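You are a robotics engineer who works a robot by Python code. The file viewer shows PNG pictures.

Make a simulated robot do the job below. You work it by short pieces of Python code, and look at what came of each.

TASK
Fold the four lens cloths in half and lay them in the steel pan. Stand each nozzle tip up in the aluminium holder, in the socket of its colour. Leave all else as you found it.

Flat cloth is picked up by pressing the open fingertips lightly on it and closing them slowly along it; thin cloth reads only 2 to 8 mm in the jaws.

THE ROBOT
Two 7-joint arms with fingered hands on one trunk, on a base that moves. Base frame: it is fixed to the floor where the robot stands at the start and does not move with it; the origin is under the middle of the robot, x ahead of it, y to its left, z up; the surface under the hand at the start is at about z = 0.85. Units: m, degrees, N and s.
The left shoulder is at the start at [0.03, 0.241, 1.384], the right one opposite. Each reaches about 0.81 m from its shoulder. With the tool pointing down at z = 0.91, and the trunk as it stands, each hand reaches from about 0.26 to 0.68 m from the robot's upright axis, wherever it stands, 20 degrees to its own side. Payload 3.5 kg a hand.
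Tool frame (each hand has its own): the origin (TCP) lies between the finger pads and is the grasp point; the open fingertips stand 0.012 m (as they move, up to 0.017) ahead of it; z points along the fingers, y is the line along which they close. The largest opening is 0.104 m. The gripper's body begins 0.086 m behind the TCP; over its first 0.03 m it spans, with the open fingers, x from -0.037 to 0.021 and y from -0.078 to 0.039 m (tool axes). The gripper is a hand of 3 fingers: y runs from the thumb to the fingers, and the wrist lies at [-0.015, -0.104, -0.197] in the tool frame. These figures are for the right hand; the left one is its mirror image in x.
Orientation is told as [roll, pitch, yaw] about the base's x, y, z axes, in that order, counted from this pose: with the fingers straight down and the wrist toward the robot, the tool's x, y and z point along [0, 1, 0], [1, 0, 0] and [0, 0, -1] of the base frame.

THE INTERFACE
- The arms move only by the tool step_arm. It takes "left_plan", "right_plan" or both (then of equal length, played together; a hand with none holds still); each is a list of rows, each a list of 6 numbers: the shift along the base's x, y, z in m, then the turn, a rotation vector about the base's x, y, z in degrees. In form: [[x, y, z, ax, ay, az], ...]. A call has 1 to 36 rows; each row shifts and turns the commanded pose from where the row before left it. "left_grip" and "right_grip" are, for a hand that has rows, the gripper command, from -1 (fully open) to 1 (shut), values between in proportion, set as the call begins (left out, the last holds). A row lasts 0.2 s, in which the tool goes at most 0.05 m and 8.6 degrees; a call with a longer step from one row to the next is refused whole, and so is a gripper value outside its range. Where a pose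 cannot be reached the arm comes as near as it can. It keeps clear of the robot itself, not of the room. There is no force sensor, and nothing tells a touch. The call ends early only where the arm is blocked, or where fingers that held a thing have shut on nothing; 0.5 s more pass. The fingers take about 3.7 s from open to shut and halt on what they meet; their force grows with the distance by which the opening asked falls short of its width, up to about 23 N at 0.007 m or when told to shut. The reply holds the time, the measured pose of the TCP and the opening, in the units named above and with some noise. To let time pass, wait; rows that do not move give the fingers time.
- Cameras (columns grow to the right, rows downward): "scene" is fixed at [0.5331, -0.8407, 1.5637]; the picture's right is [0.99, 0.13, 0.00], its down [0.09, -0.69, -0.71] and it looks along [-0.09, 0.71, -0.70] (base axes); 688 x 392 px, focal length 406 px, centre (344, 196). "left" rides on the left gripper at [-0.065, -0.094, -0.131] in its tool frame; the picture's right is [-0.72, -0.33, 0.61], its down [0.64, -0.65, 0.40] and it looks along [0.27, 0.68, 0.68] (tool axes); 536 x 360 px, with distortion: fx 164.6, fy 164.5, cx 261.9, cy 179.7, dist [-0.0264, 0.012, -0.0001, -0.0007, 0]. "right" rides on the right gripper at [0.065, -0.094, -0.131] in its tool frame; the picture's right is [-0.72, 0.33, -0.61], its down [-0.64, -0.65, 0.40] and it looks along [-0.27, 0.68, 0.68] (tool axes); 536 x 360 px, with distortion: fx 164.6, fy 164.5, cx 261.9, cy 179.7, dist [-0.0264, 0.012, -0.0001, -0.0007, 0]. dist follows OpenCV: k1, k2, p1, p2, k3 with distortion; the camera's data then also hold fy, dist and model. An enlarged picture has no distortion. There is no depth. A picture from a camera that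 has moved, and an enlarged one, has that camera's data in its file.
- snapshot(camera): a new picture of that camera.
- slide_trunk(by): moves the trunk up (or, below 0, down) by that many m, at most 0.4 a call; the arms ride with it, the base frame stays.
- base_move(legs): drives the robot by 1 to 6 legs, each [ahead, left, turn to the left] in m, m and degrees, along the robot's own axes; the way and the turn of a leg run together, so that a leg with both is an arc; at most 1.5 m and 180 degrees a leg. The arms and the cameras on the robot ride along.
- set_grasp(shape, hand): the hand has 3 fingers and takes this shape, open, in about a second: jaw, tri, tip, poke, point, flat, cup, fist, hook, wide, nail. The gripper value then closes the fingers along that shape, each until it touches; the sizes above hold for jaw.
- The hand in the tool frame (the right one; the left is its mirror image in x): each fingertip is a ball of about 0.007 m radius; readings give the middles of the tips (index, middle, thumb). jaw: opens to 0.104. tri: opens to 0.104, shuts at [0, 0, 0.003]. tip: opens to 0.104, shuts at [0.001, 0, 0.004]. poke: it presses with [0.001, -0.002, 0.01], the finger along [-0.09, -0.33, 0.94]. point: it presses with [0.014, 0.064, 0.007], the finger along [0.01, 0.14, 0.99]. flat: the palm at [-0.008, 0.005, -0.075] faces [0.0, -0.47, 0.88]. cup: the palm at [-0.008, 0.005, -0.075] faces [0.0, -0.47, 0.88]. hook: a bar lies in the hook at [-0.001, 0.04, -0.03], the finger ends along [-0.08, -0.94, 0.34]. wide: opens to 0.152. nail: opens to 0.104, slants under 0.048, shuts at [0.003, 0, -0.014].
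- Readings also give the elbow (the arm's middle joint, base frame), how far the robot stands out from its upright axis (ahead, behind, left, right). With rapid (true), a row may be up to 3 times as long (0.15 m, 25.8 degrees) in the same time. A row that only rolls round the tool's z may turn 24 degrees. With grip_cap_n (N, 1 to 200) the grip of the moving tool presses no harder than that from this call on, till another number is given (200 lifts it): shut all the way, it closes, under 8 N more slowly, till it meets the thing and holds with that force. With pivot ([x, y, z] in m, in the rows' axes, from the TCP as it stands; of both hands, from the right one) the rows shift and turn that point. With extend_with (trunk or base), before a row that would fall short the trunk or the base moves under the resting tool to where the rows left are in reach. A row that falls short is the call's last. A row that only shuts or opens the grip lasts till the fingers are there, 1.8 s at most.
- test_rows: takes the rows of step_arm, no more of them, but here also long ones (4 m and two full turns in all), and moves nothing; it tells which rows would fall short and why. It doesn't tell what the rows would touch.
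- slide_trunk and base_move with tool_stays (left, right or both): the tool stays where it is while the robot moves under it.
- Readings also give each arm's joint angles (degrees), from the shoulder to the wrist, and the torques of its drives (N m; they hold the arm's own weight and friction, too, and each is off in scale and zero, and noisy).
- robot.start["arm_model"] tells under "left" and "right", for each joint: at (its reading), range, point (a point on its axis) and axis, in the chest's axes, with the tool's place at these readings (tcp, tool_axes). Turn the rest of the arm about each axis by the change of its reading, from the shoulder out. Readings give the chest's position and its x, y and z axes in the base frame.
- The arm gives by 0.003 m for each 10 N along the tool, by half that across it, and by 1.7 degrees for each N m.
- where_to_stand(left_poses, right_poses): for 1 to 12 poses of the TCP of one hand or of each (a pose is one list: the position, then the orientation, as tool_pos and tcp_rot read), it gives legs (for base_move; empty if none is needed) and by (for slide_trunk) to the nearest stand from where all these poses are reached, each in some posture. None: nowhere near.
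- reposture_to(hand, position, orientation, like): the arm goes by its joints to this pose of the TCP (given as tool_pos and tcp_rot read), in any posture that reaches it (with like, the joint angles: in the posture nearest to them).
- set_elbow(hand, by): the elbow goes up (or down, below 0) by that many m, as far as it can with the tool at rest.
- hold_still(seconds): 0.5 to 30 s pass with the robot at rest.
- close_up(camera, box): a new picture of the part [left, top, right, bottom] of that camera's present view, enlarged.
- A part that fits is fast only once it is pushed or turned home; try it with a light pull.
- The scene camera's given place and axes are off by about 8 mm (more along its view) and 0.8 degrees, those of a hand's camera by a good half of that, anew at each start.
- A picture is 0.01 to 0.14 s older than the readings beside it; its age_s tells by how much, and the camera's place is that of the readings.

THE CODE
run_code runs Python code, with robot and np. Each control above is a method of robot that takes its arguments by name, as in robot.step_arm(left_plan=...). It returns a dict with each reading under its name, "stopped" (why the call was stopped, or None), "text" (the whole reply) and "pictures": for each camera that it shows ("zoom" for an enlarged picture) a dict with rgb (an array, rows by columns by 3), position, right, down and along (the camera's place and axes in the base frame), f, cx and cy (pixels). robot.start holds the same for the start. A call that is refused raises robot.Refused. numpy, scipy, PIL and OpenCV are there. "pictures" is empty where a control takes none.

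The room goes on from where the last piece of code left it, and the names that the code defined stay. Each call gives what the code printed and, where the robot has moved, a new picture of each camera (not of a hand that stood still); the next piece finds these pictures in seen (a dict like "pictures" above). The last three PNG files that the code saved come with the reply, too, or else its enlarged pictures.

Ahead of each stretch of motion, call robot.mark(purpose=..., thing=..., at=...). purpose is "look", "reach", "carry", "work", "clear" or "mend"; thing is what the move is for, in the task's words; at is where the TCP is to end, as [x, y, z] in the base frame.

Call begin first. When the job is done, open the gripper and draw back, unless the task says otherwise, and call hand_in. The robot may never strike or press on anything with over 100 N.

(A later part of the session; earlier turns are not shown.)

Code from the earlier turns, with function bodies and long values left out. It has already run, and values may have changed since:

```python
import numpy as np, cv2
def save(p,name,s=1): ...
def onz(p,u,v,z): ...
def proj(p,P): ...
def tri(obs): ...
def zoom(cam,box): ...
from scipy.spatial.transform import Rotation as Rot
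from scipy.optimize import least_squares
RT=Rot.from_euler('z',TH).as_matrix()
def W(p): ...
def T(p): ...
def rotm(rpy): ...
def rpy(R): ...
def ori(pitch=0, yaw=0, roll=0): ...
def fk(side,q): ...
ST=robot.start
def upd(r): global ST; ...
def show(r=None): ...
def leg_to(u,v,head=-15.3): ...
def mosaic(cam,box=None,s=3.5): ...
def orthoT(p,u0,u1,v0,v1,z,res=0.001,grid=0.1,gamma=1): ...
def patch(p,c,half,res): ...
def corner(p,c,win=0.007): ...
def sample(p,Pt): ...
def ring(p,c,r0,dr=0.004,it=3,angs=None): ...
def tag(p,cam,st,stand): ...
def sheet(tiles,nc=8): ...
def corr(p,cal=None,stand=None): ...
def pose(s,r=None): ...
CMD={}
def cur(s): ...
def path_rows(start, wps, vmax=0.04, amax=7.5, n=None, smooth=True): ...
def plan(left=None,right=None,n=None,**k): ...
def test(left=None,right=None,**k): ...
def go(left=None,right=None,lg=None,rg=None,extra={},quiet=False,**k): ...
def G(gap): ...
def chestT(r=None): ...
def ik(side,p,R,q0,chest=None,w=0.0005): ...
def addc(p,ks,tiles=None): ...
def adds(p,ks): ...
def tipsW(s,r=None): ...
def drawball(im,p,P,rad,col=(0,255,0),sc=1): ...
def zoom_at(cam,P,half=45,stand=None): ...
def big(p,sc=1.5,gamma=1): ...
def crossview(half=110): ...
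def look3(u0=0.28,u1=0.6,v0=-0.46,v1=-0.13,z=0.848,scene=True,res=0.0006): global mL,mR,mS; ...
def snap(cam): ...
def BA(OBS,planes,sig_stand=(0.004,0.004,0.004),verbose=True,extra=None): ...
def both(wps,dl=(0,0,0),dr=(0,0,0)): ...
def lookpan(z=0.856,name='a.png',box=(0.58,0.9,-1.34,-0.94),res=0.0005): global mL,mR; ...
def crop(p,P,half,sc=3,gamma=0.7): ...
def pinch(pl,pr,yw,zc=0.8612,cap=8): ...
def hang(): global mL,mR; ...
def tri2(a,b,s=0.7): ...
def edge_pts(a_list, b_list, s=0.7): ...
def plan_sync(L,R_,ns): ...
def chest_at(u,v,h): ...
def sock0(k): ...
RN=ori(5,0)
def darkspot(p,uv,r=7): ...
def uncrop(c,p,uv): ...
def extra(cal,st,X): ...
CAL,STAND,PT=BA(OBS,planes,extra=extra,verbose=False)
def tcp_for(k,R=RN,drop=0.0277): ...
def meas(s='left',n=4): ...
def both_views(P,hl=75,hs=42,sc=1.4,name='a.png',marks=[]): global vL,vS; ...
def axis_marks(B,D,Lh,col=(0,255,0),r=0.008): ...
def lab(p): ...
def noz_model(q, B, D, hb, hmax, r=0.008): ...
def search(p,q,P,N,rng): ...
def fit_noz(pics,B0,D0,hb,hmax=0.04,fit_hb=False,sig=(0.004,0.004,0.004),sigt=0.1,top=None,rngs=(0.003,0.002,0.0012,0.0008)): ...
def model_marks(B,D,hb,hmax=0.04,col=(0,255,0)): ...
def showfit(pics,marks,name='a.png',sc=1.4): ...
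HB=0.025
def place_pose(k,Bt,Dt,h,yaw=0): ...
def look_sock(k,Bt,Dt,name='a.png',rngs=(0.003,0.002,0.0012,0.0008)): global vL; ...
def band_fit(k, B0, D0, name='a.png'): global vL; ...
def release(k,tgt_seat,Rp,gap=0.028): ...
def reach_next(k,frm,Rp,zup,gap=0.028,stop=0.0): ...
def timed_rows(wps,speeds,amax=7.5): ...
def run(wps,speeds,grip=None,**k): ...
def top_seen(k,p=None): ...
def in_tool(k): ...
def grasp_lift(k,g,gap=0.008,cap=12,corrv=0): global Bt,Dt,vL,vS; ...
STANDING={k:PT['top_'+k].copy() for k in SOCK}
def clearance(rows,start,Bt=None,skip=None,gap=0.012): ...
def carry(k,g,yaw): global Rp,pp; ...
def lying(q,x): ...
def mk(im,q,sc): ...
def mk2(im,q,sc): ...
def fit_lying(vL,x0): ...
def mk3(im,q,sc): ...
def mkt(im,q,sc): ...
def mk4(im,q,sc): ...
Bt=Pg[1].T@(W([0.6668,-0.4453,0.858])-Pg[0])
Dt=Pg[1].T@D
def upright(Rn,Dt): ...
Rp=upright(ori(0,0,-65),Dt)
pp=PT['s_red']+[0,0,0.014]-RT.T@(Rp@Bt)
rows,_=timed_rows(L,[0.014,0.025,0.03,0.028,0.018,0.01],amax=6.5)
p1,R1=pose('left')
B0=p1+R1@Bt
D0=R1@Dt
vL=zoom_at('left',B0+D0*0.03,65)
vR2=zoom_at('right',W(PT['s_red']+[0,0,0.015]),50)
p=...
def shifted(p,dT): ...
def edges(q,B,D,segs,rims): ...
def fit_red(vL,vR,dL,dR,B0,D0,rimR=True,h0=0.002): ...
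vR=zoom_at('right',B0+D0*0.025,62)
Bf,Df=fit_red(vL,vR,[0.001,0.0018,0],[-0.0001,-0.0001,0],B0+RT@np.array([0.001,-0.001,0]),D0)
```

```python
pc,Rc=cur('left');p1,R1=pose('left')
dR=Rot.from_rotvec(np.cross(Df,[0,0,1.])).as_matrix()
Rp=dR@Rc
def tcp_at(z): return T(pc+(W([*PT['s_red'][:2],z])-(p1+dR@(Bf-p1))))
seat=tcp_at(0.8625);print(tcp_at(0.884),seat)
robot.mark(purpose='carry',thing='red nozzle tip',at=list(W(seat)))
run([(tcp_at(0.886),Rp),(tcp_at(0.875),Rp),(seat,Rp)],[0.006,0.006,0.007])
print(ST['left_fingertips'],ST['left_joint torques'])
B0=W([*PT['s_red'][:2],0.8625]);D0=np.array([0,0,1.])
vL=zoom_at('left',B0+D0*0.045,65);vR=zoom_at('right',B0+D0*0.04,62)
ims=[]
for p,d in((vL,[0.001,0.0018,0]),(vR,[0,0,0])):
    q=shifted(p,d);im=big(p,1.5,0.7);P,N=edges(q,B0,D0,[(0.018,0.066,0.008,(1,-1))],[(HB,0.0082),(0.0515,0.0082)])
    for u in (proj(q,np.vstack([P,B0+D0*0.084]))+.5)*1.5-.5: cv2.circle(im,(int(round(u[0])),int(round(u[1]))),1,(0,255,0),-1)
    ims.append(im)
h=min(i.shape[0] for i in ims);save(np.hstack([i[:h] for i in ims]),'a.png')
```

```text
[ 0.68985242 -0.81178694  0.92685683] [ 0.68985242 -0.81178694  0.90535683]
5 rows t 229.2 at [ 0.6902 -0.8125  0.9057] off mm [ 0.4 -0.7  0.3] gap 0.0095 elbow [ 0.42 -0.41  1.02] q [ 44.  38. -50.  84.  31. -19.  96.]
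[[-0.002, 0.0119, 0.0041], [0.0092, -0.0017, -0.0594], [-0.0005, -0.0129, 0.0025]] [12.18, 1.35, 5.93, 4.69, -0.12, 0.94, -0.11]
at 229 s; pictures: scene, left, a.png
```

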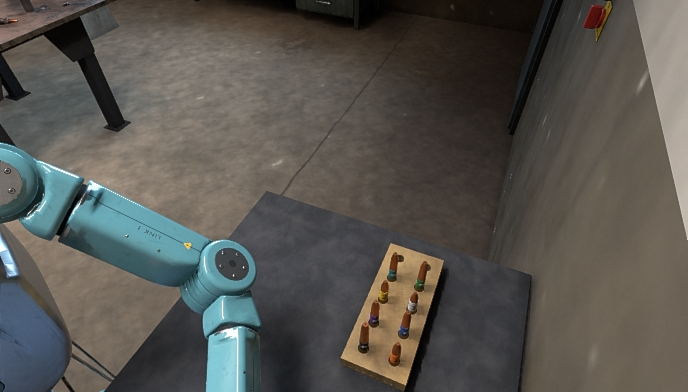

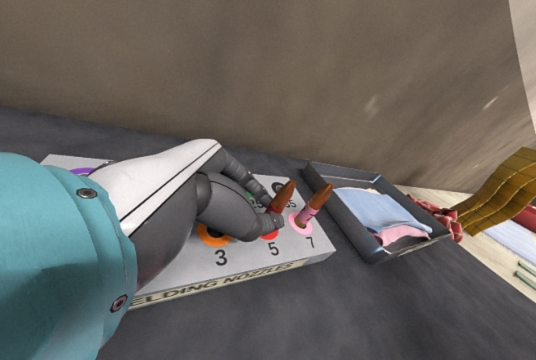

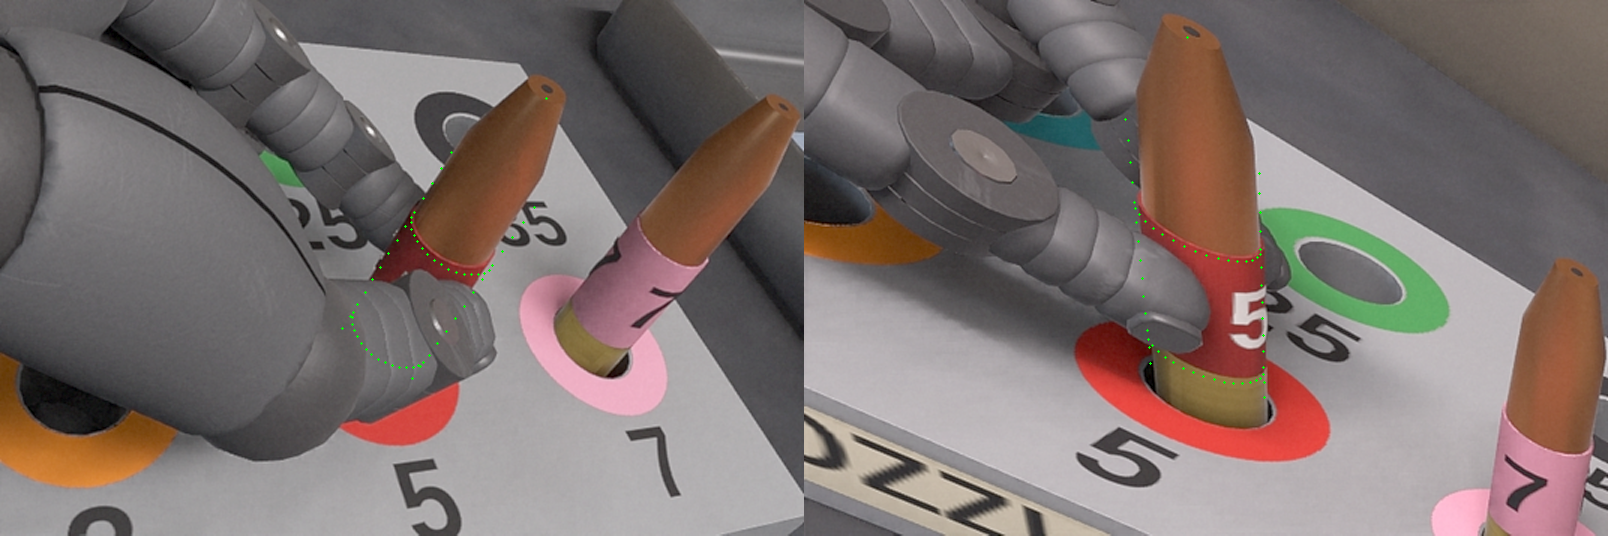

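```python
NT=np.array([-0.0005,-0.0005,0.0032])
def clearance(rows,start,Bt=None,skip=None,gap=0.012):
    p,R=start;worst=(9,None)
    hand=[(0,-gap/2-0.007,0.003,0.008),(0,-gap/2-0.015,-0.012,0.011),(0,-gap/2-0.023,-0.03,0.011),(0.0,-0.048,-0.06,0.016),(0,gap/2+0.007,0.004,0.008),(-0.004,gap/2+0.018,-0.006,0.009),(-0.009,gap/2+0.028,-0.024,0.01),(0.009,-0.003,-0.048,0.009),(0.014,0.015,-0.036,0.01),(0.018,0.03,-0.045,0.01)]
    if Bt is not None: hand+=[(*(Bt*f),0.008) for f in(0.95,0.75,0.5,0.25)]
    H=np.array(hand)
    for i,r in enumerate(rows):
        for f in range(8):
            p=p+np.array(r[:3])/8;R=Rot.from_rotvec(np.radians(r[3:])/8).as_matrix()@R;X=T(H[:,:3]@R.T+p)
            for k,t in STANDING.items():
                if k==skip: continue
                dz=np.clip(X[:,2]-(t[2]-0.004),0,None);rr=np.interp(t[2]-X[:,2],[0,0.015],[0.004,0.008])
                d=np.sqrt((X[:,0]-t[0])**2+(X[:,1]-t[1])**2+dz**2)-H[:,3]-rr
                if d.min()<worst[0]: worst=(float(d.min()),(k,i,int(d.argmin())))
    return worst
STANDING['red']=np.array([*PT['s_red'][:2],PT['top_red'][2]])
seat=seat-[0,0,0.0012]
k='green';g=tcp_for(k)+[0,0.0006,0]
L=[(seat+[0,0.028,0.015],Rp),(seat+[0,0.07,0.045],ori(0,0,-56)),([0.695,-0.56,0.985],ori(3,0,-25)),([g[0],g[1]-0.12,0.997],RN),([g[0],g[1]-0.04,0.996],RN),([g[0],g[1]-0.004,0.986],RN),(g+[0,0,0.036],RN),(g,RN)]
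sp=[0.018,0.03,0.045,0.047,0.04,0.028,0.02,0.014]
rows,_=timed_rows(L,sp);print(len(rows),clearance(rows,cur('left'),gap=0.028),clearance(rows,cur('left'),skip='green',gap=0.028),robot.test_rows(left_plan=rows)['text'])
```

```text
20 (0.003941947472672094, ('teal', 19, 2)) (0.003941947472672094, ('teal', 19, 2)) every row is in reach
left fingertips at the last pose, as now bent (base frame): [[0.636, -0.389, 0.933], [0.621, -0.374, 0.995], [0.613, -0.382, 0.932]]
at 229 s; pictures: scene
```

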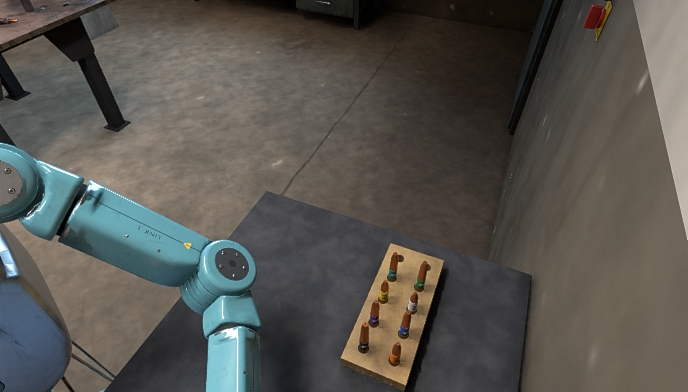

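```python
DROP=0.0245
def tcp_for(k,R=RN,drop=DROP): return PT['top_'+k]-[0,0,drop]-RT.T@R@NT+[0,0.0006,0]
def in_tool(k):
    ts=top_seen(k);p1,R1=pose('left');n=R1.T@(W(ts-[0,0,DROP])-p1)
    print(k,'top seen off mm',((ts-PT['top_'+k])*1000).round(1),'in tool',(n*1000).round(1),'tips',ST['left_fingertips']);return n,ts
g=tcp_for(k);L[-2:]=[(g+[0,0,0.033],RN),(g,RN)]
robot.mark(purpose='clear',thing='red nozzle tip',at=list(W(seat+[0,0.07,0.045])))
go(left=[(seat,Rp)],n=4,lg=G(0.028),quiet=True);print(ST['left_finger_gap'],ST['left_fingertips'],ST['time_s'])
assert ST['left_finger_gap']>0.023
robot.mark(purpose='reach',thing='green nozzle tip',at=list(W(g)))
run(L,sp)
n,ts=in_tool(k)
vL=zoom_at('left',W(g),70);vR=zoom_at('right',W(PT['s_red']+[0,-0.028,0.03]),75)
save(np.hstack([big(vL,1.5,0.7)[:530],big(vR,1.5,0.7)[:530]]),'a.png')
```

```text
0.0284 [[-0.0005, 0.0211, 0.0037], [0.0078, -0.0044, -0.0485], [0.0001, -0.0217, 0.0028]] 231.2
20 rows t 235.6 at [ 0.7045 -0.2055  0.939 ] off mm [ 0.3 -0.5 -0.1] gap 0.0284 elbow [ 0.32 -0.22  1.23] q [ 55.  97. -72.  74. 102. -26.  -0.]
green top seen off mm [-0.3 -0.4  0. ] in tool [-1.  -1.1  3.1] tips [[-0.0005, 0.0211, 0.0037], [0.0078, -0.0044, -0.0485], [0.0001, -0.0217, 0.0028]]
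at 236 s; pictures: scene, left, a.png
```

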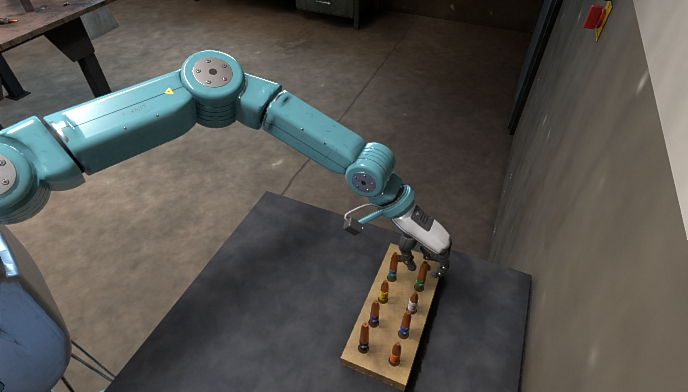

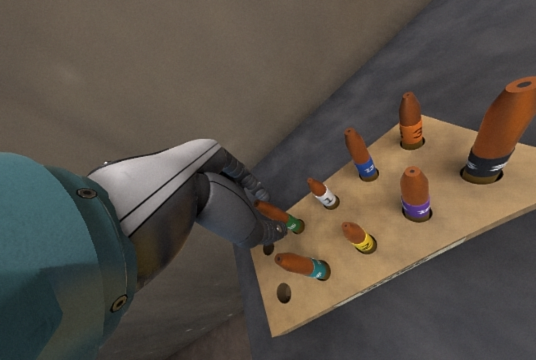

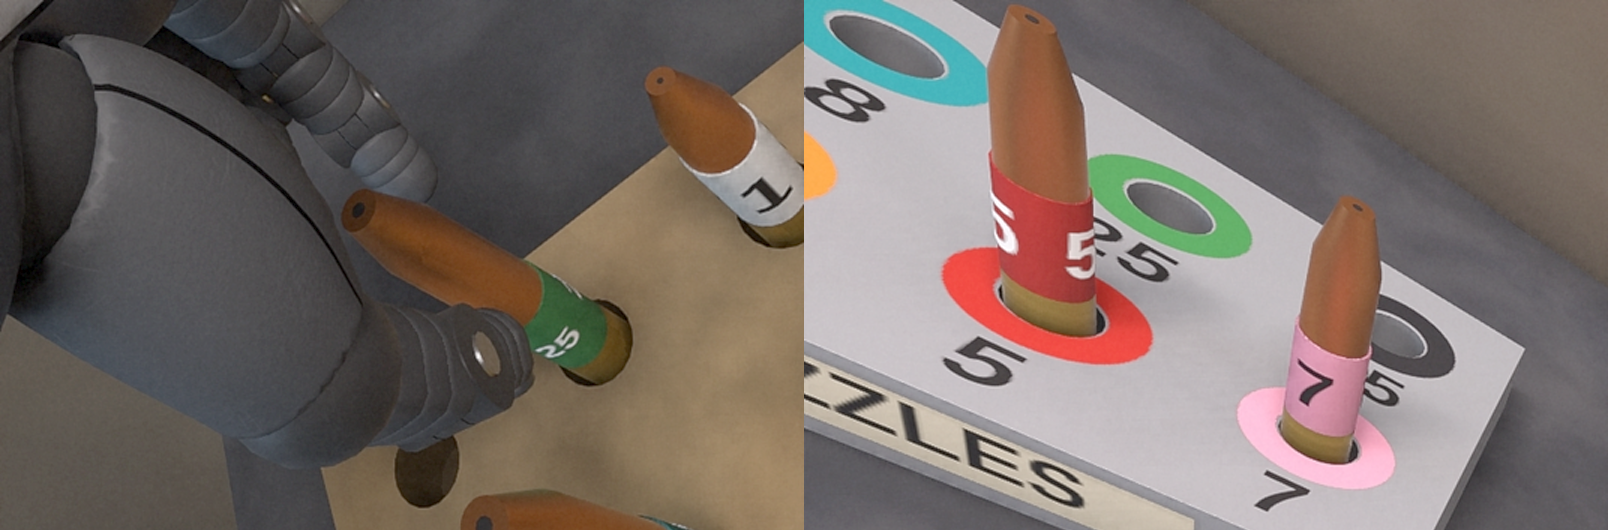

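```python
def grasp_lift(k,g,cap=12,corrv=0):
    global Bt,Dt,vL,vS
    top=PT['top_'+k];Bw=W([top[0],top[1],0.862]);g=g+[0,corrv,0]
    go(left=[(g,RN)],n=5,lg=1,extra=dict(grip_cap_n=cap),quiet=True)
    print('closed',ST['left_finger_gap'],ST['left_fingertips'],ST['time_s']);Pg=pose('left')
    assert 0.007<ST['left_finger_gap']<0.017
    robot.mark(purpose='carry',thing=k+' nozzle tip',at=list(W(PT['s_'+k]+[0,0,g[2]-0.878])))
    run([(g+[0,0,0.042],RN)],[0.0141]);print('lifted',ST['left_fingertips'])
    p1,R1=pose('left');B1=p1+R1@Pg[1].T@(Bw-Pg[0]);D1=R1@Pg[1].T@[0,0,1.]
    vL=zoom_at('left',B1+[0,0,0.015],55);vS=zoom_at('scene',B1+[0,0,0.035],45);vS['stand']=None
    B,D,_,ql=fit_noz([vL,vS],B1,D1,HB,0.034,sig=(0.003,0.003,0.001))
    Dt=R1.T@D;Bt=R1.T@(B-p1)
    print('moved mm',(T(B-B1)*1000).round(1),'tilt',np.degrees(T(D)[:2]).round(1),'q',round(ql,2),'at tips',((Bt+Dt*(0.003-Bt[2])/Dt[2])*1000).round(1))
    showfit([vL,vS],[model_marks(B,D,HB,0.034)]);return g,ql
g,ql=grasp_lift('green',g,corrv=-0.0004)
```

```text
closed 0.011 [[-0.0011, 0.0113, 0.0038], [0.0087, -0.0029, -0.0568], [-0.0002, -0.0108, 0.0029]] 237.8
3 rows t 238.8 at [ 0.7049 -0.2059  0.9814] off mm [ 0.7 -0.5  0.3] gap 0.011 elbow [ 0.31 -0.22  1.24] q [ 56. 100. -67.  76. 100. -33.   1.]
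lifted [[-0.0011, 0.0113, 0.0038], [0.0081, -0.0023, -0.0599], [-0.0002, -0.0108, 0.0029]]
moved mm [ 0.4 -0.5  0.4] tilt [ 0.8 -0.2] q 0.77 at tips [-1.4  0.8  3. ]
at 239 s; pictures: scene, left, a.png
```

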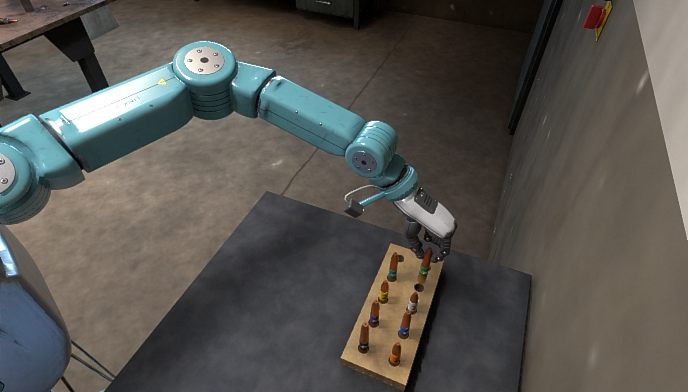

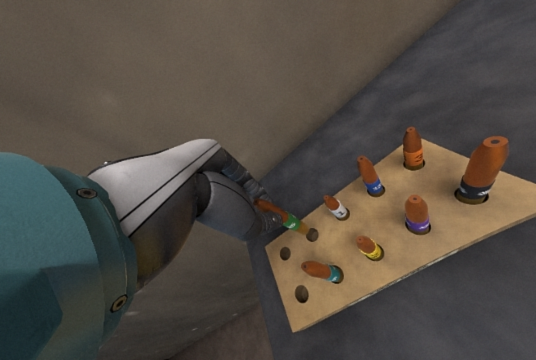

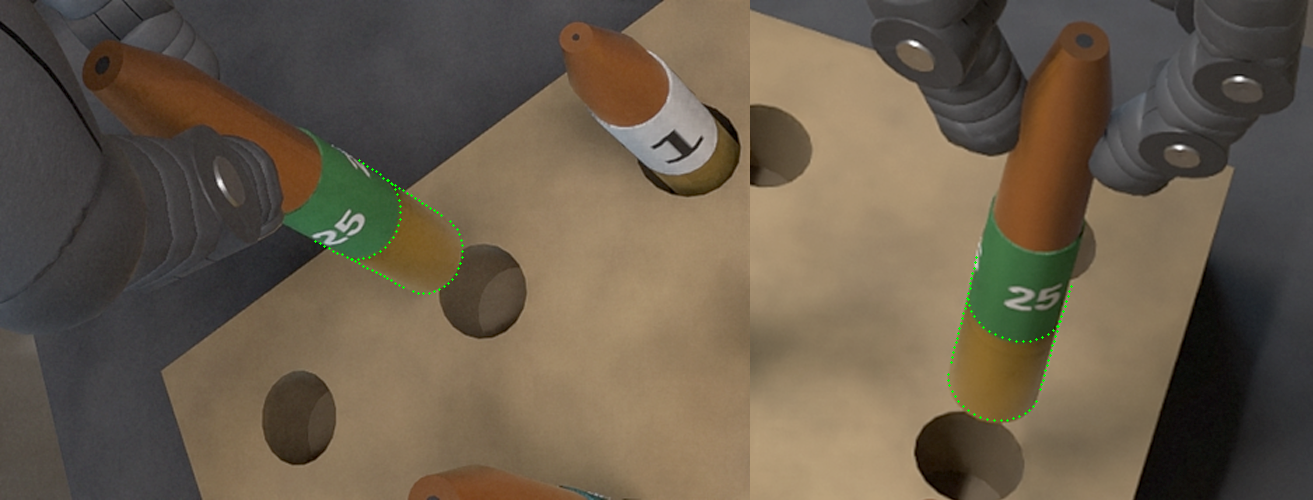

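```python
STANDING.pop('green',None)
Bn,Dn,cs,ql,qq=carry('green',g,-6)
vR=zoom_at('right',W(PT['s_green']+[0,0,0.02]),40);showfit([vR],[model_marks(W(Bn),W(Dn),HB,0.045)],'c.png',sc=1.5)
```

```text
clearance (0.011652676878786482, ('blue', 4, 10)) (0.965, 0.9)
18 rows t 242.9 at [ 0.7524 -0.8164  0.9608] off mm [ 0.2 -0.4  0.1] gap 0.011 elbow [ 0.48 -0.55  1.12] q [ 76.  17. -62.  62.  26. -75.  58.]
[[-0.0011, 0.0113, 0.0038], [0.0081, -0.0023, -0.0599], [-0.0002, -0.0108, 0.0029]]
green B [ 0.7531 -0.8173  0.8835] moved [-0.   0.4 -0.9] tilt [0.6 0. ] q 0.87 | socket [ 0.7521 -0.8175  0.8778] [-1. -0.  0.] 0.0181 1.0 | err mm [-1.  -0.2 -5.7]
at 243 s; pictures: scene, left, b.png, c.png
```

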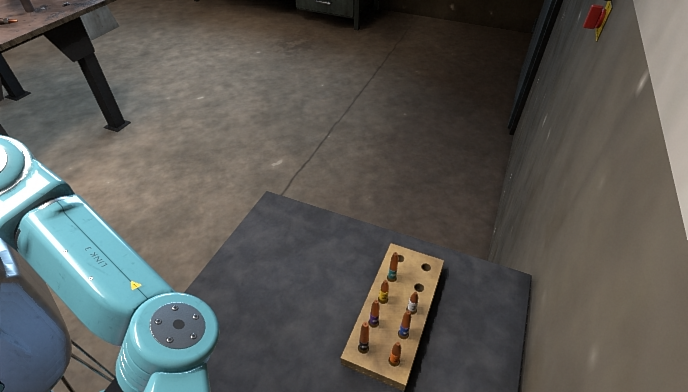

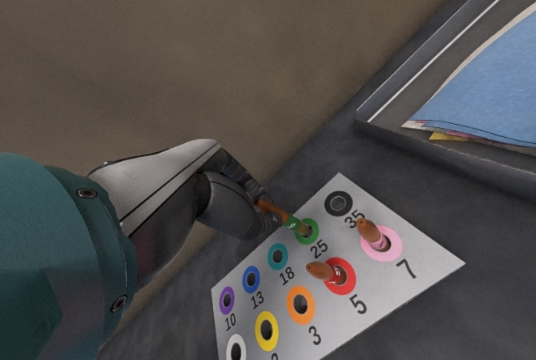

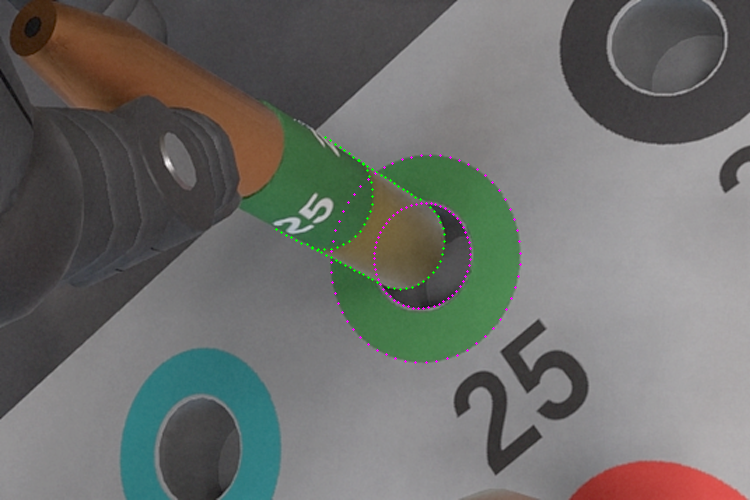

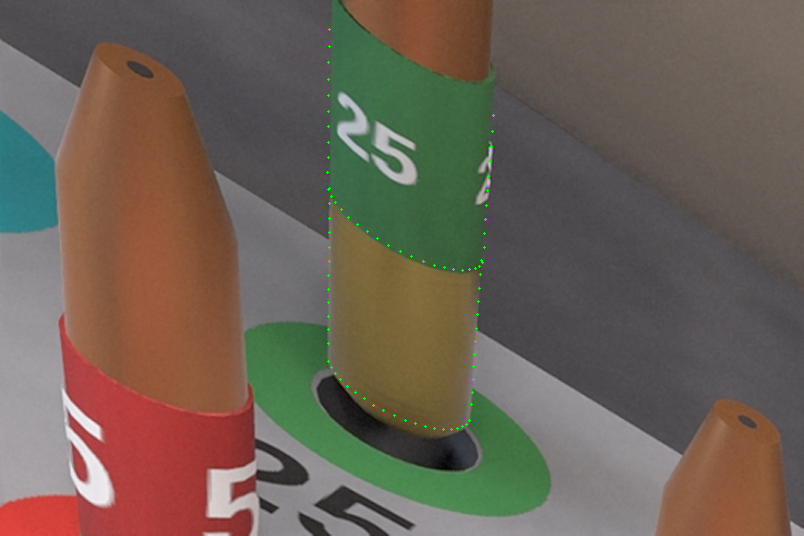

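```python
def insert(k,g,Bn,cs,gain=0.6):
    global seat
    e=(cs-Bn)[:2];e=np.where(np.abs(e)>0.001,e-np.sign(e)*0.0004,e*gain)
    seat=np.array([pp[0]+e[0],pp[1]+e[1],g[2]-0.0008])
    run([(seat+[0,0,0.016],Rp),(seat,Rp)],[0.006,0.008])
    p1,R1=pose('left');B=band_fit(k,p1+R1@Bt,R1@Dt,'b.png');print('seated foot',B.round(4),ST['left_fingertips'])
    return B[2]<0.8645 and abs(T(p1)[2]-seat[2])<0.0022
def let_go(k):
    STANDING[k]=np.array([*PT['s_'+k][:2],PT['top_'+k][2]])
    robot.mark(purpose='clear',thing=k+' nozzle tip',at=list(W([seat[0],seat[1],PT['top_'+k][2]+0.02])))
    go(left=[(seat,Rp)],n=4,lg=G(0.028),quiet=True);print('open',ST['left_finger_gap']);assert ST['left_finger_gap']>0.023
def reach(kp,k):
    g=tcp_for(k);zup=PT['top_'+kp][2]+0.016;best=None
    for zc in(0.965,0.975,0.985,0.992,1.0):
        z0=max(zc,zup+0.004);z1=max(zc,g[2]+0.04)
        L=[([seat[0],seat[1],zup],Rp),([seat[0]-0.003,seat[1]+0.03,z0+0.006],Rp),([g[0],g[1]-0.045,z1+0.006],RN),([g[0],g[1]-0.005,g[2]+0.04],RN),(g+[0,0,0.028],RN),(g,RN)]
        sp=[0.018,0.03,0.047,0.03,0.02,0.014];rows,_=timed_rows(L,sp);c=clearance(rows[3:-3],advance(rows[:3]),gap=0.028)
        if c[0]>0.006: break
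    print('zc',zc,c,'end',clearance(rows,cur('left'),gap=0.028))
    robot.mark(purpose='reach',thing=k+' nozzle tip',at=list(W(g)));run(L,sp)
    n,ts=in_tool(k);vL=zoom_at('left',W(g),70);save(big(vL,1.3,0.7),'a.png');return g,n
def advance(rows):
    p,R=cur('left')
    for r in rows: p=p+np.array(r[:3]);R=Rot.from_rotvec(np.radians(r[3:])).as_matrix()@R
    return p,R
ok=insert('green',g,Bn,cs);print(ok)
if ok:
    let_go('green');g,n=reach('green','black')
    vR=zoom_at('right',W(PT['s_green']+[0,-0.01,0.04]),75);save(big(vR,1.3,0.7),'c.png')
```

```text
4 rows t 244.0 at [ 0.7523 -0.8167  0.9392] off mm [ 0.7 -0.6  0.9] gap 0.011 elbow [ 0.48 -0.56  1.11] q [ 74.  16. -62.  60.  25. -72.  59.]
seated foot [ 0.753  -0.818   0.8625] [[-0.0011, 0.0113, 0.0038], [0.0081, -0.0023, -0.0599], [-0.0002, -0.0108, 0.0029]]
True
open 0.0281
zc 0.965 (0.018299298105302855, ('black', 9, 0)) end (0.00366079515056671, ('green', 0, 4))
16 rows t 249.4 at [ 0.6507 -0.3611  0.9417] off mm [ 1.1 -0.2 -0.8] gap 0.0281 elbow [ 0.31 -0.22  1.25] q [ 47. 102. -64. 112.  47. -37.  66.]
black top seen off mm [-1.  -0.8  0. ] in tool [-1.7 -2.5  2.2] tips [[-0.0013, 0.0206, 0.0036], [0.009, -0.0044, -0.0469], [0.0003, -0.0219, 0.0025]]
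at 249 s; pictures: scene, left, b.png, a.png, c.png
```

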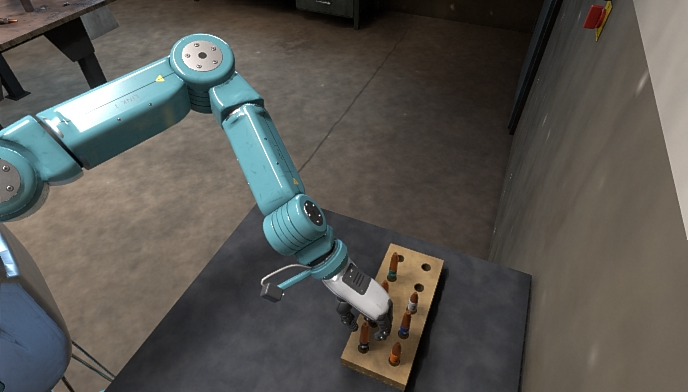

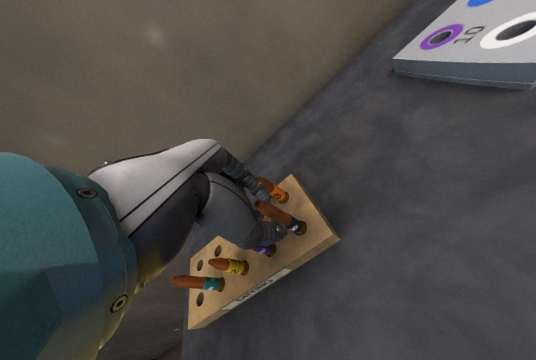

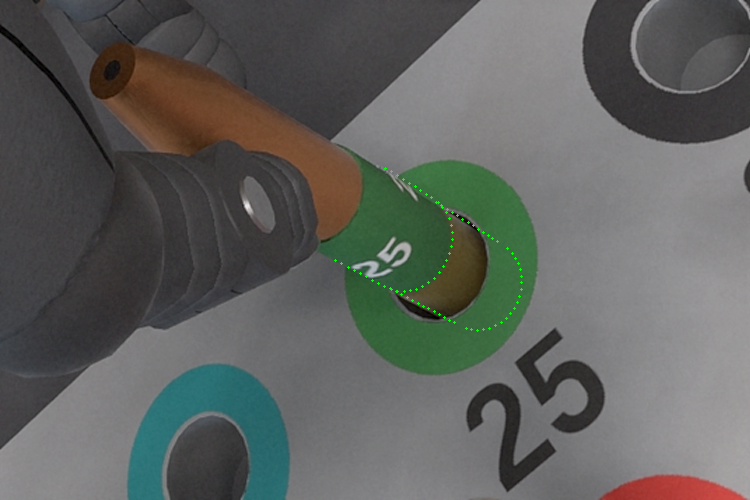

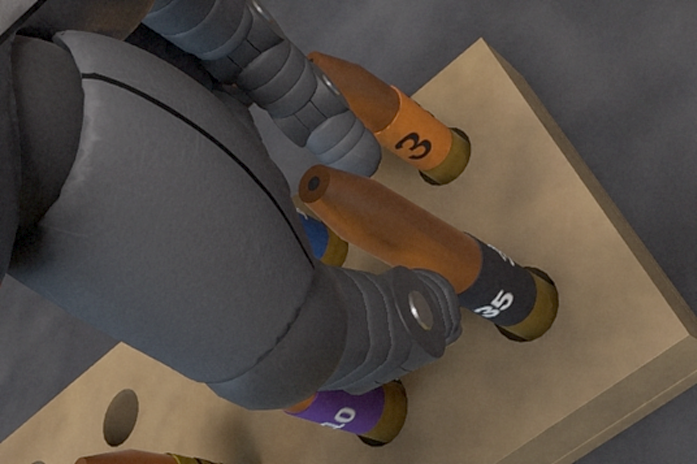

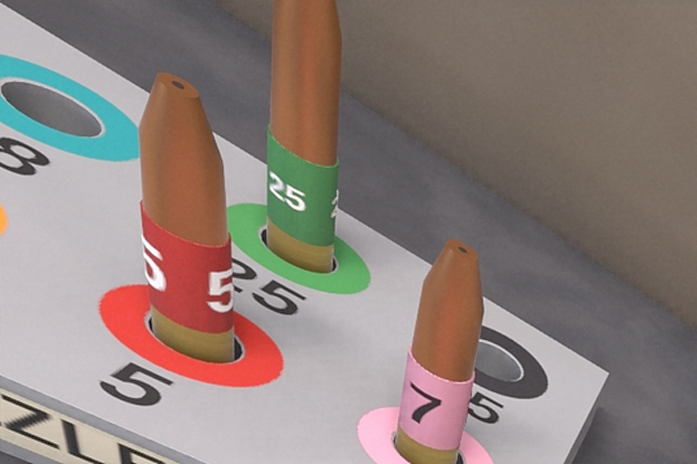

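```python
def centre(g,n,gain=0.6):
    d=RT.T@RN@(n-NT)*gain;return g+[d[0],d[1],0]
def pick_and_carry(k,g,n,yaw):
    g,ql=grasp_lift(k,centre(g,n))
    d=Bt+Dt*(0.003-Bt[2])/Dt[2];tilt=np.degrees(np.arccos((pose('left')[1]@Dt)[2]))
    if ql<0.6 or abs(d[0]+0.0006)>0.0028 or tilt>5: print('CHECK grip');return None
    STANDING.pop(k,None)
    return (g,*carry(k,g,yaw))
res=pick_and_carry('black',g,n,-8)
if res:
    g,Bn,Dn,cs,ql,qq=res
    vR=zoom_at('right',W(PT['s_black']+[0,0,0.02]),40);showfit([vR],[model_marks(W(Bn),W(Dn),HB,0.045)],'c.png',sc=1.5)
```

```text
closed 0.011 [[-0.0009, 0.0105, 0.0039], [0.0094, -0.0033, -0.0566], [0.0, -0.0135, 0.003]] 251.6
3 rows t 252.6 at [ 0.6492 -0.3621  0.9844] off mm [ 0.8 -0.5 -0.1] gap 0.0112 elbow [ 0.3  -0.21  1.26] q [ 48. 105. -58. 114.  56. -41.  59.]
lifted [[-0.0009, 0.0105, 0.0039], [0.0083, -0.0034, -0.0579], [0.0, -0.0135, 0.003]]
moved mm [ 0.8 -1.  -0.4] tilt [-1.4 -0.3] q 0.8 at tips [-1.4 -0.8  3. ]
clearance (0.017429305243625307, ('green', 12, 10)) (0.935, 0.975)
19 rows t 257.0 at [ 0.7552 -0.8728  0.9643] off mm [ 0.8 -0.4 -0.3] gap 0.0092 elbow [ 0.46 -0.62  1.14] q [ 81.   3. -58.  40.  25. -69.  52.]
[[-0.0009, 0.0105, 0.0039], [0.0083, -0.0034, -0.0579], [-0.0007, -0.0128, 0.0025]]
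black B [ 0.7518 -0.8738  0.8836] moved [-2.4  0.4 -0.4] tilt [ 2.5 -0.2] q 0.94 | socket [ 0.7527 -0.8736  0.8777] [-0.9  0.1  0. ] 0.0181 1.0 | err mm [ 0.9  0.2 -5.9]
at 257 s; pictures: scene, left, a.png, b.png, c.png
```

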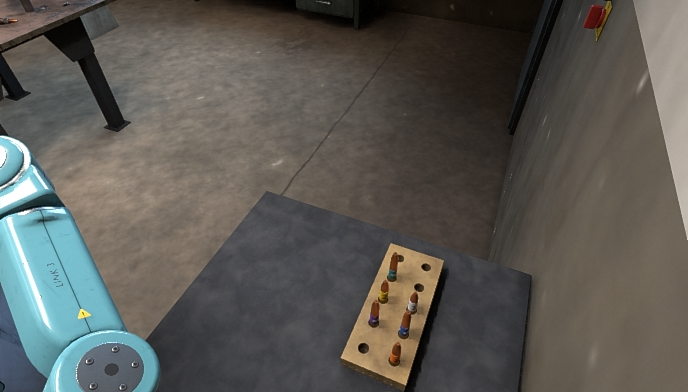

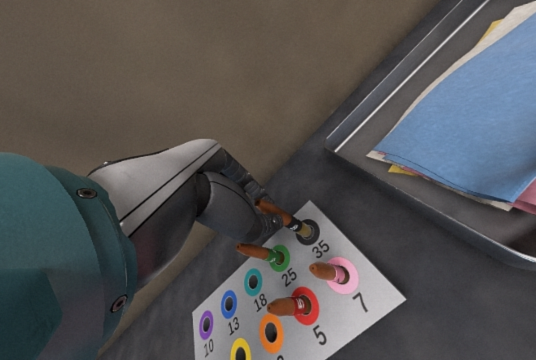

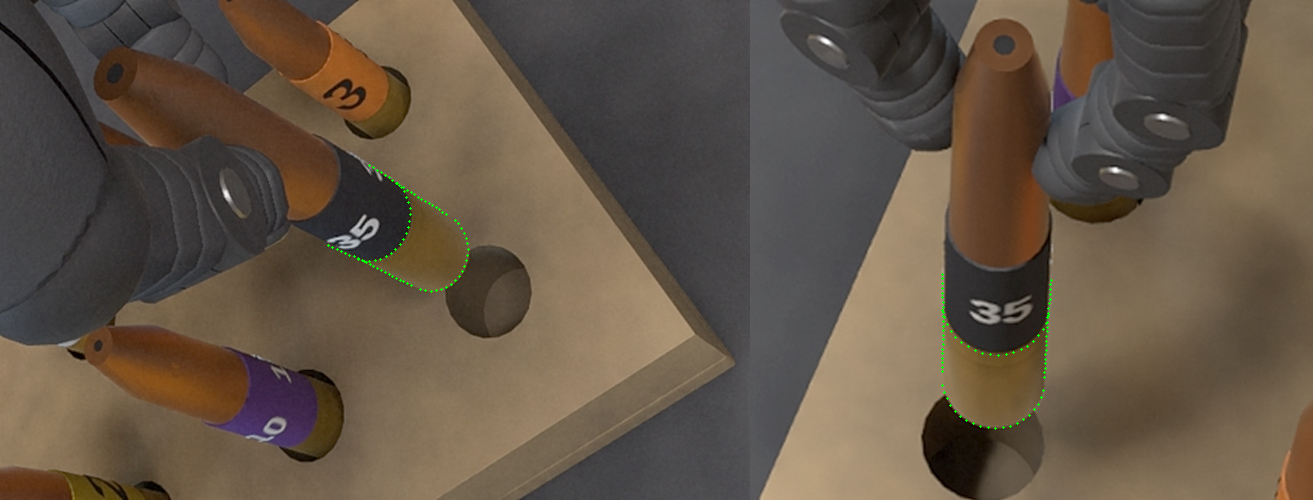

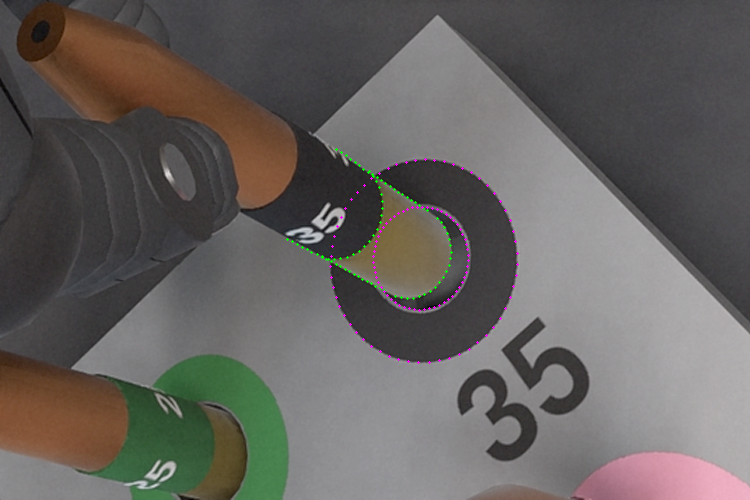

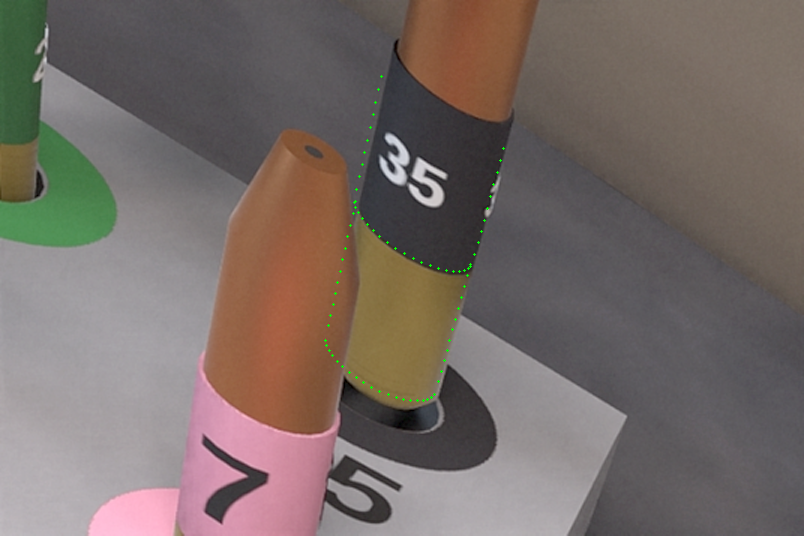

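```python
ok=insert('black',g,Bn,cs,gain=1.0);print(ok)
if ok:
    let_go('black');g,n=reach('black','orange')
    vR=zoom_at('right',W(PT['s_green']+[0,-0.03,0.04]),85);save(big(vR,1.3,0.7),'c.png')
```

```text
4 rows t 258.1 at [ 0.7559 -0.8728  0.9424] off mm [ 0.6 -0.6  0.7] gap 0.0092 elbow [ 0.46 -0.63  1.13] q [ 79.   2. -58.  37.  24. -65.  52.]
seated foot [ 0.7549 -0.8744  0.861 ] [[-0.0009, 0.0105, 0.0039], [0.0083, -0.0034, -0.0579], [-0.0007, -0.0128, 0.0025]]
True
open 0.0308
zc 0.965 (0.01881681577409738, ('orange', 10, 0)) end (0.0034023563336139026, ('black', 0, 0))
17 rows t 263.7 at [ 0.7066 -0.3607  0.9207] off mm [ 1.2 -0.4 -0.6] gap 0.0308 elbow [ 0.35 -0.23  1.2 ] q [ 37.  90. -50.  97.  53. -39.  53.]
orange top seen off mm [-0.7 -1.2  0. ] in tool [-1.9 -2.3  2.4] tips [[-0.0001, 0.022, 0.0041], [0.0082, -0.0037, -0.0483], [-0.0002, -0.0218, 0.0034]]
at 264 s; pictures: scene, left, b.png, a.png, c.png
```

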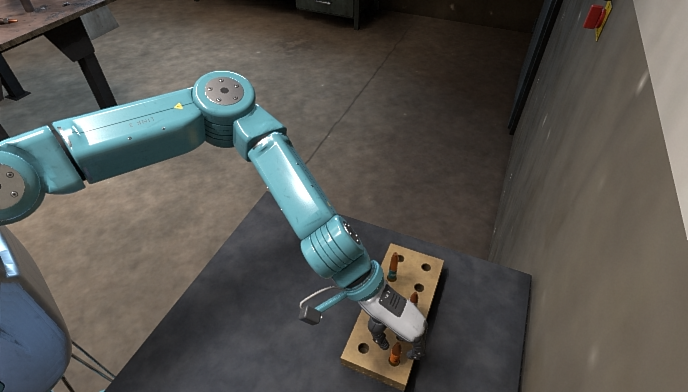

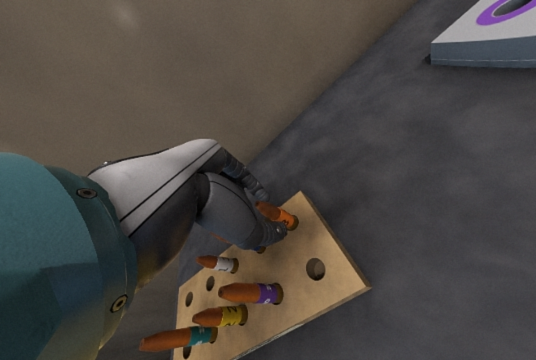

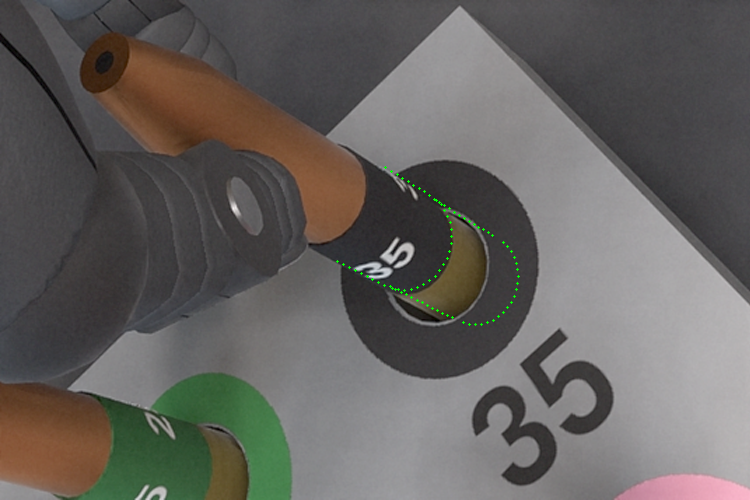

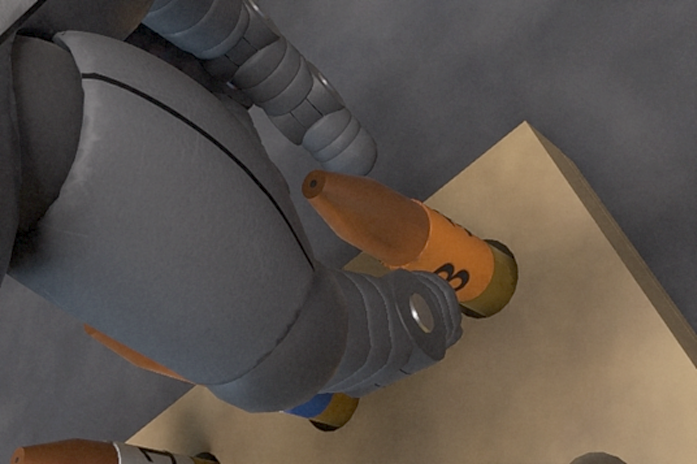

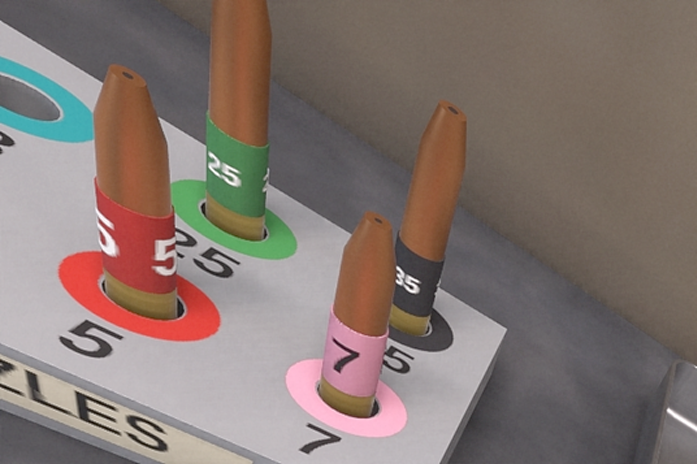

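```python
res=pick_and_carry('orange',g,n,-3)
if res: g,Bn,Dn,cs,ql,qq=res
def tcp_for(k,R=RN,drop=DROP): return PT['top_'+k]-[0,0,drop]-RT.T@R@NT+[-0.0008,0.0,0.0003]
```

```text
closed 0.0121 [[-0.0011, 0.0107, 0.0046], [0.0082, -0.0034, -0.0544], [-0.0002, -0.0133, 0.0016]] 265.8
3 rows t 266.8 at [ 0.7049 -0.3615  0.9628] off mm [ 0.6 -0.3 -0.5] gap 0.0121 elbow [ 0.34 -0.23  1.22] q [ 40.  93. -47. 100.  59. -43.  49.]
lifted [[-0.0011, 0.0107, 0.0046], [0.0076, -0.0031, -0.0584], [-0.0002, -0.0133, 0.0016]]
moved mm [ 0.4 -0.3 -0.3] tilt [ 0.4 -1.2] q 0.66 at tips [-1.9  0.   3. ]
clearance (0.036650694979974904, ('blue', 0, 12)) (0.935, 0.9)
12 rows t 269.6 at [ 0.691  -0.7604  0.9422] off mm [ 0.9 -0.6 -0.7] gap 0.0121 elbow [ 0.47 -0.48  1.08] q [ 65.  29. -57.  90.  22. -87.  68.]
[[-0.0011, 0.0107, 0.0046], [0.0076, -0.0031, -0.0584], [-0.0002, -0.0133, 0.0016]]
orange B [ 0.6911 -0.7626  0.8827] moved [ 0.   0.  -0.8] tilt [0.5 0.6] q 0.89 | socket [ 0.6899 -0.7619  0.8777] [-0.5 -0.1  0. ] 0.0181 1.0 | err mm [-1.2  0.7 -5. ]
at 270 s; pictures: scene, left, a.png, b.png
```

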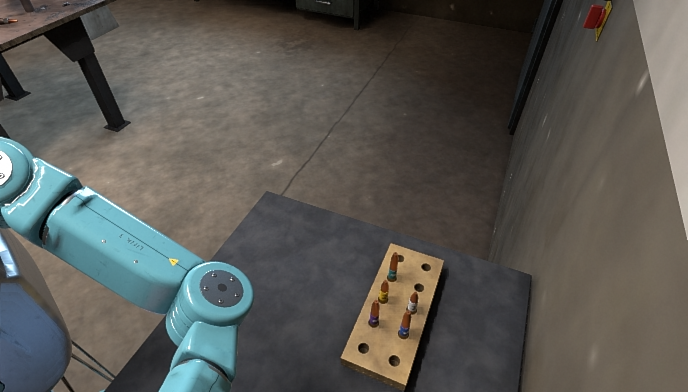

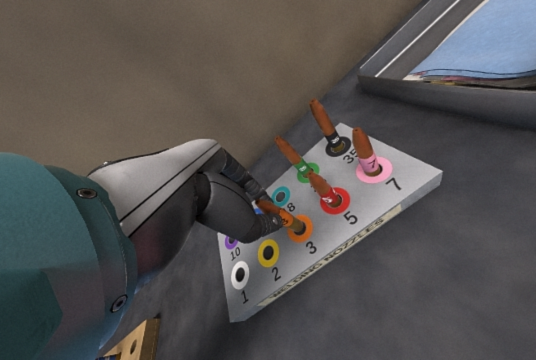

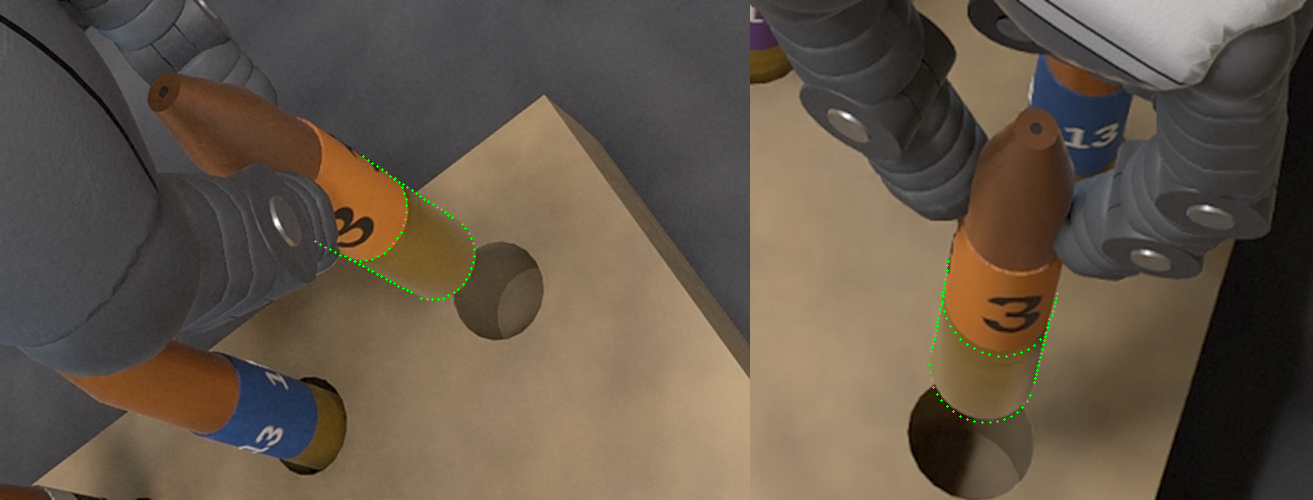

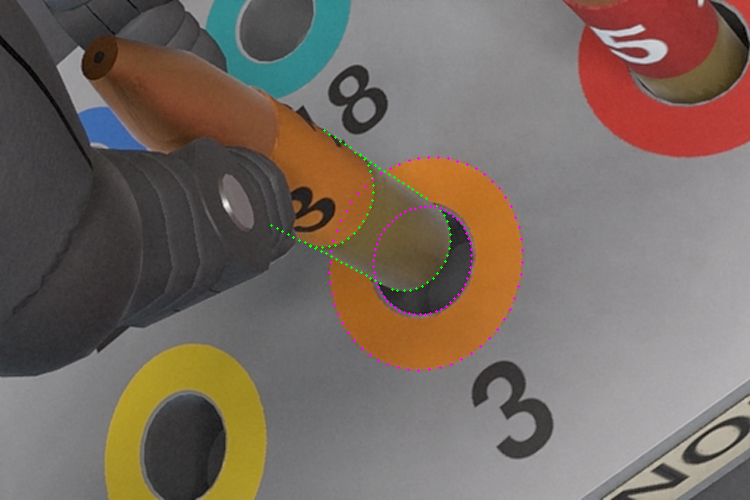

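```python
ok=insert('orange',g,Bn,cs,gain=1.0);print(ok)
if ok:
    let_go('orange');g,n=reach('orange','teal')
    vR=zoom_at('right',W(PT['s_red']+[0.01,0.0,0.03]),100);save(big(vR,1.3,0.7),'c.png')
```

```text
4 rows t 270.7 at [ 0.69   -0.7599  0.9207] off mm [ 0.6 -0.8  0.2] gap 0.011 elbow [ 0.46 -0.48  1.07] q [ 62.  29. -58.  89.  21. -84.  68.]
seated foot [ 0.6901 -0.7621  0.8621] [[-0.0011, 0.0107, 0.0046], [0.0076, -0.0031, -0.0584], [-0.0005, -0.0124, 0.0029]]
True
open 0.0281
zc 0.965 (0.019106644021615063, ('teal', 11, 0)) end (0.004297762668960373, ('orange', 0, 4))
18 rows t 276.8 at [ 0.6483 -0.2058  0.9357] off mm [ 0.8  0.2 -0.9] gap 0.0281 elbow [ 0.29 -0.21  1.27] q [ 43. 108. -73.  88. 105. -14.   4.]
teal top seen off mm [-0.8 -0.4  0. ] in tool [-1.1 -1.2  2.6] tips [[-0.0007, 0.0205, 0.0046], [0.0093, -0.004, -0.0476], [0.0, -0.0221, 0.0029]]
at 277 s; pictures: scene, left, b.png, a.png, c.png
```

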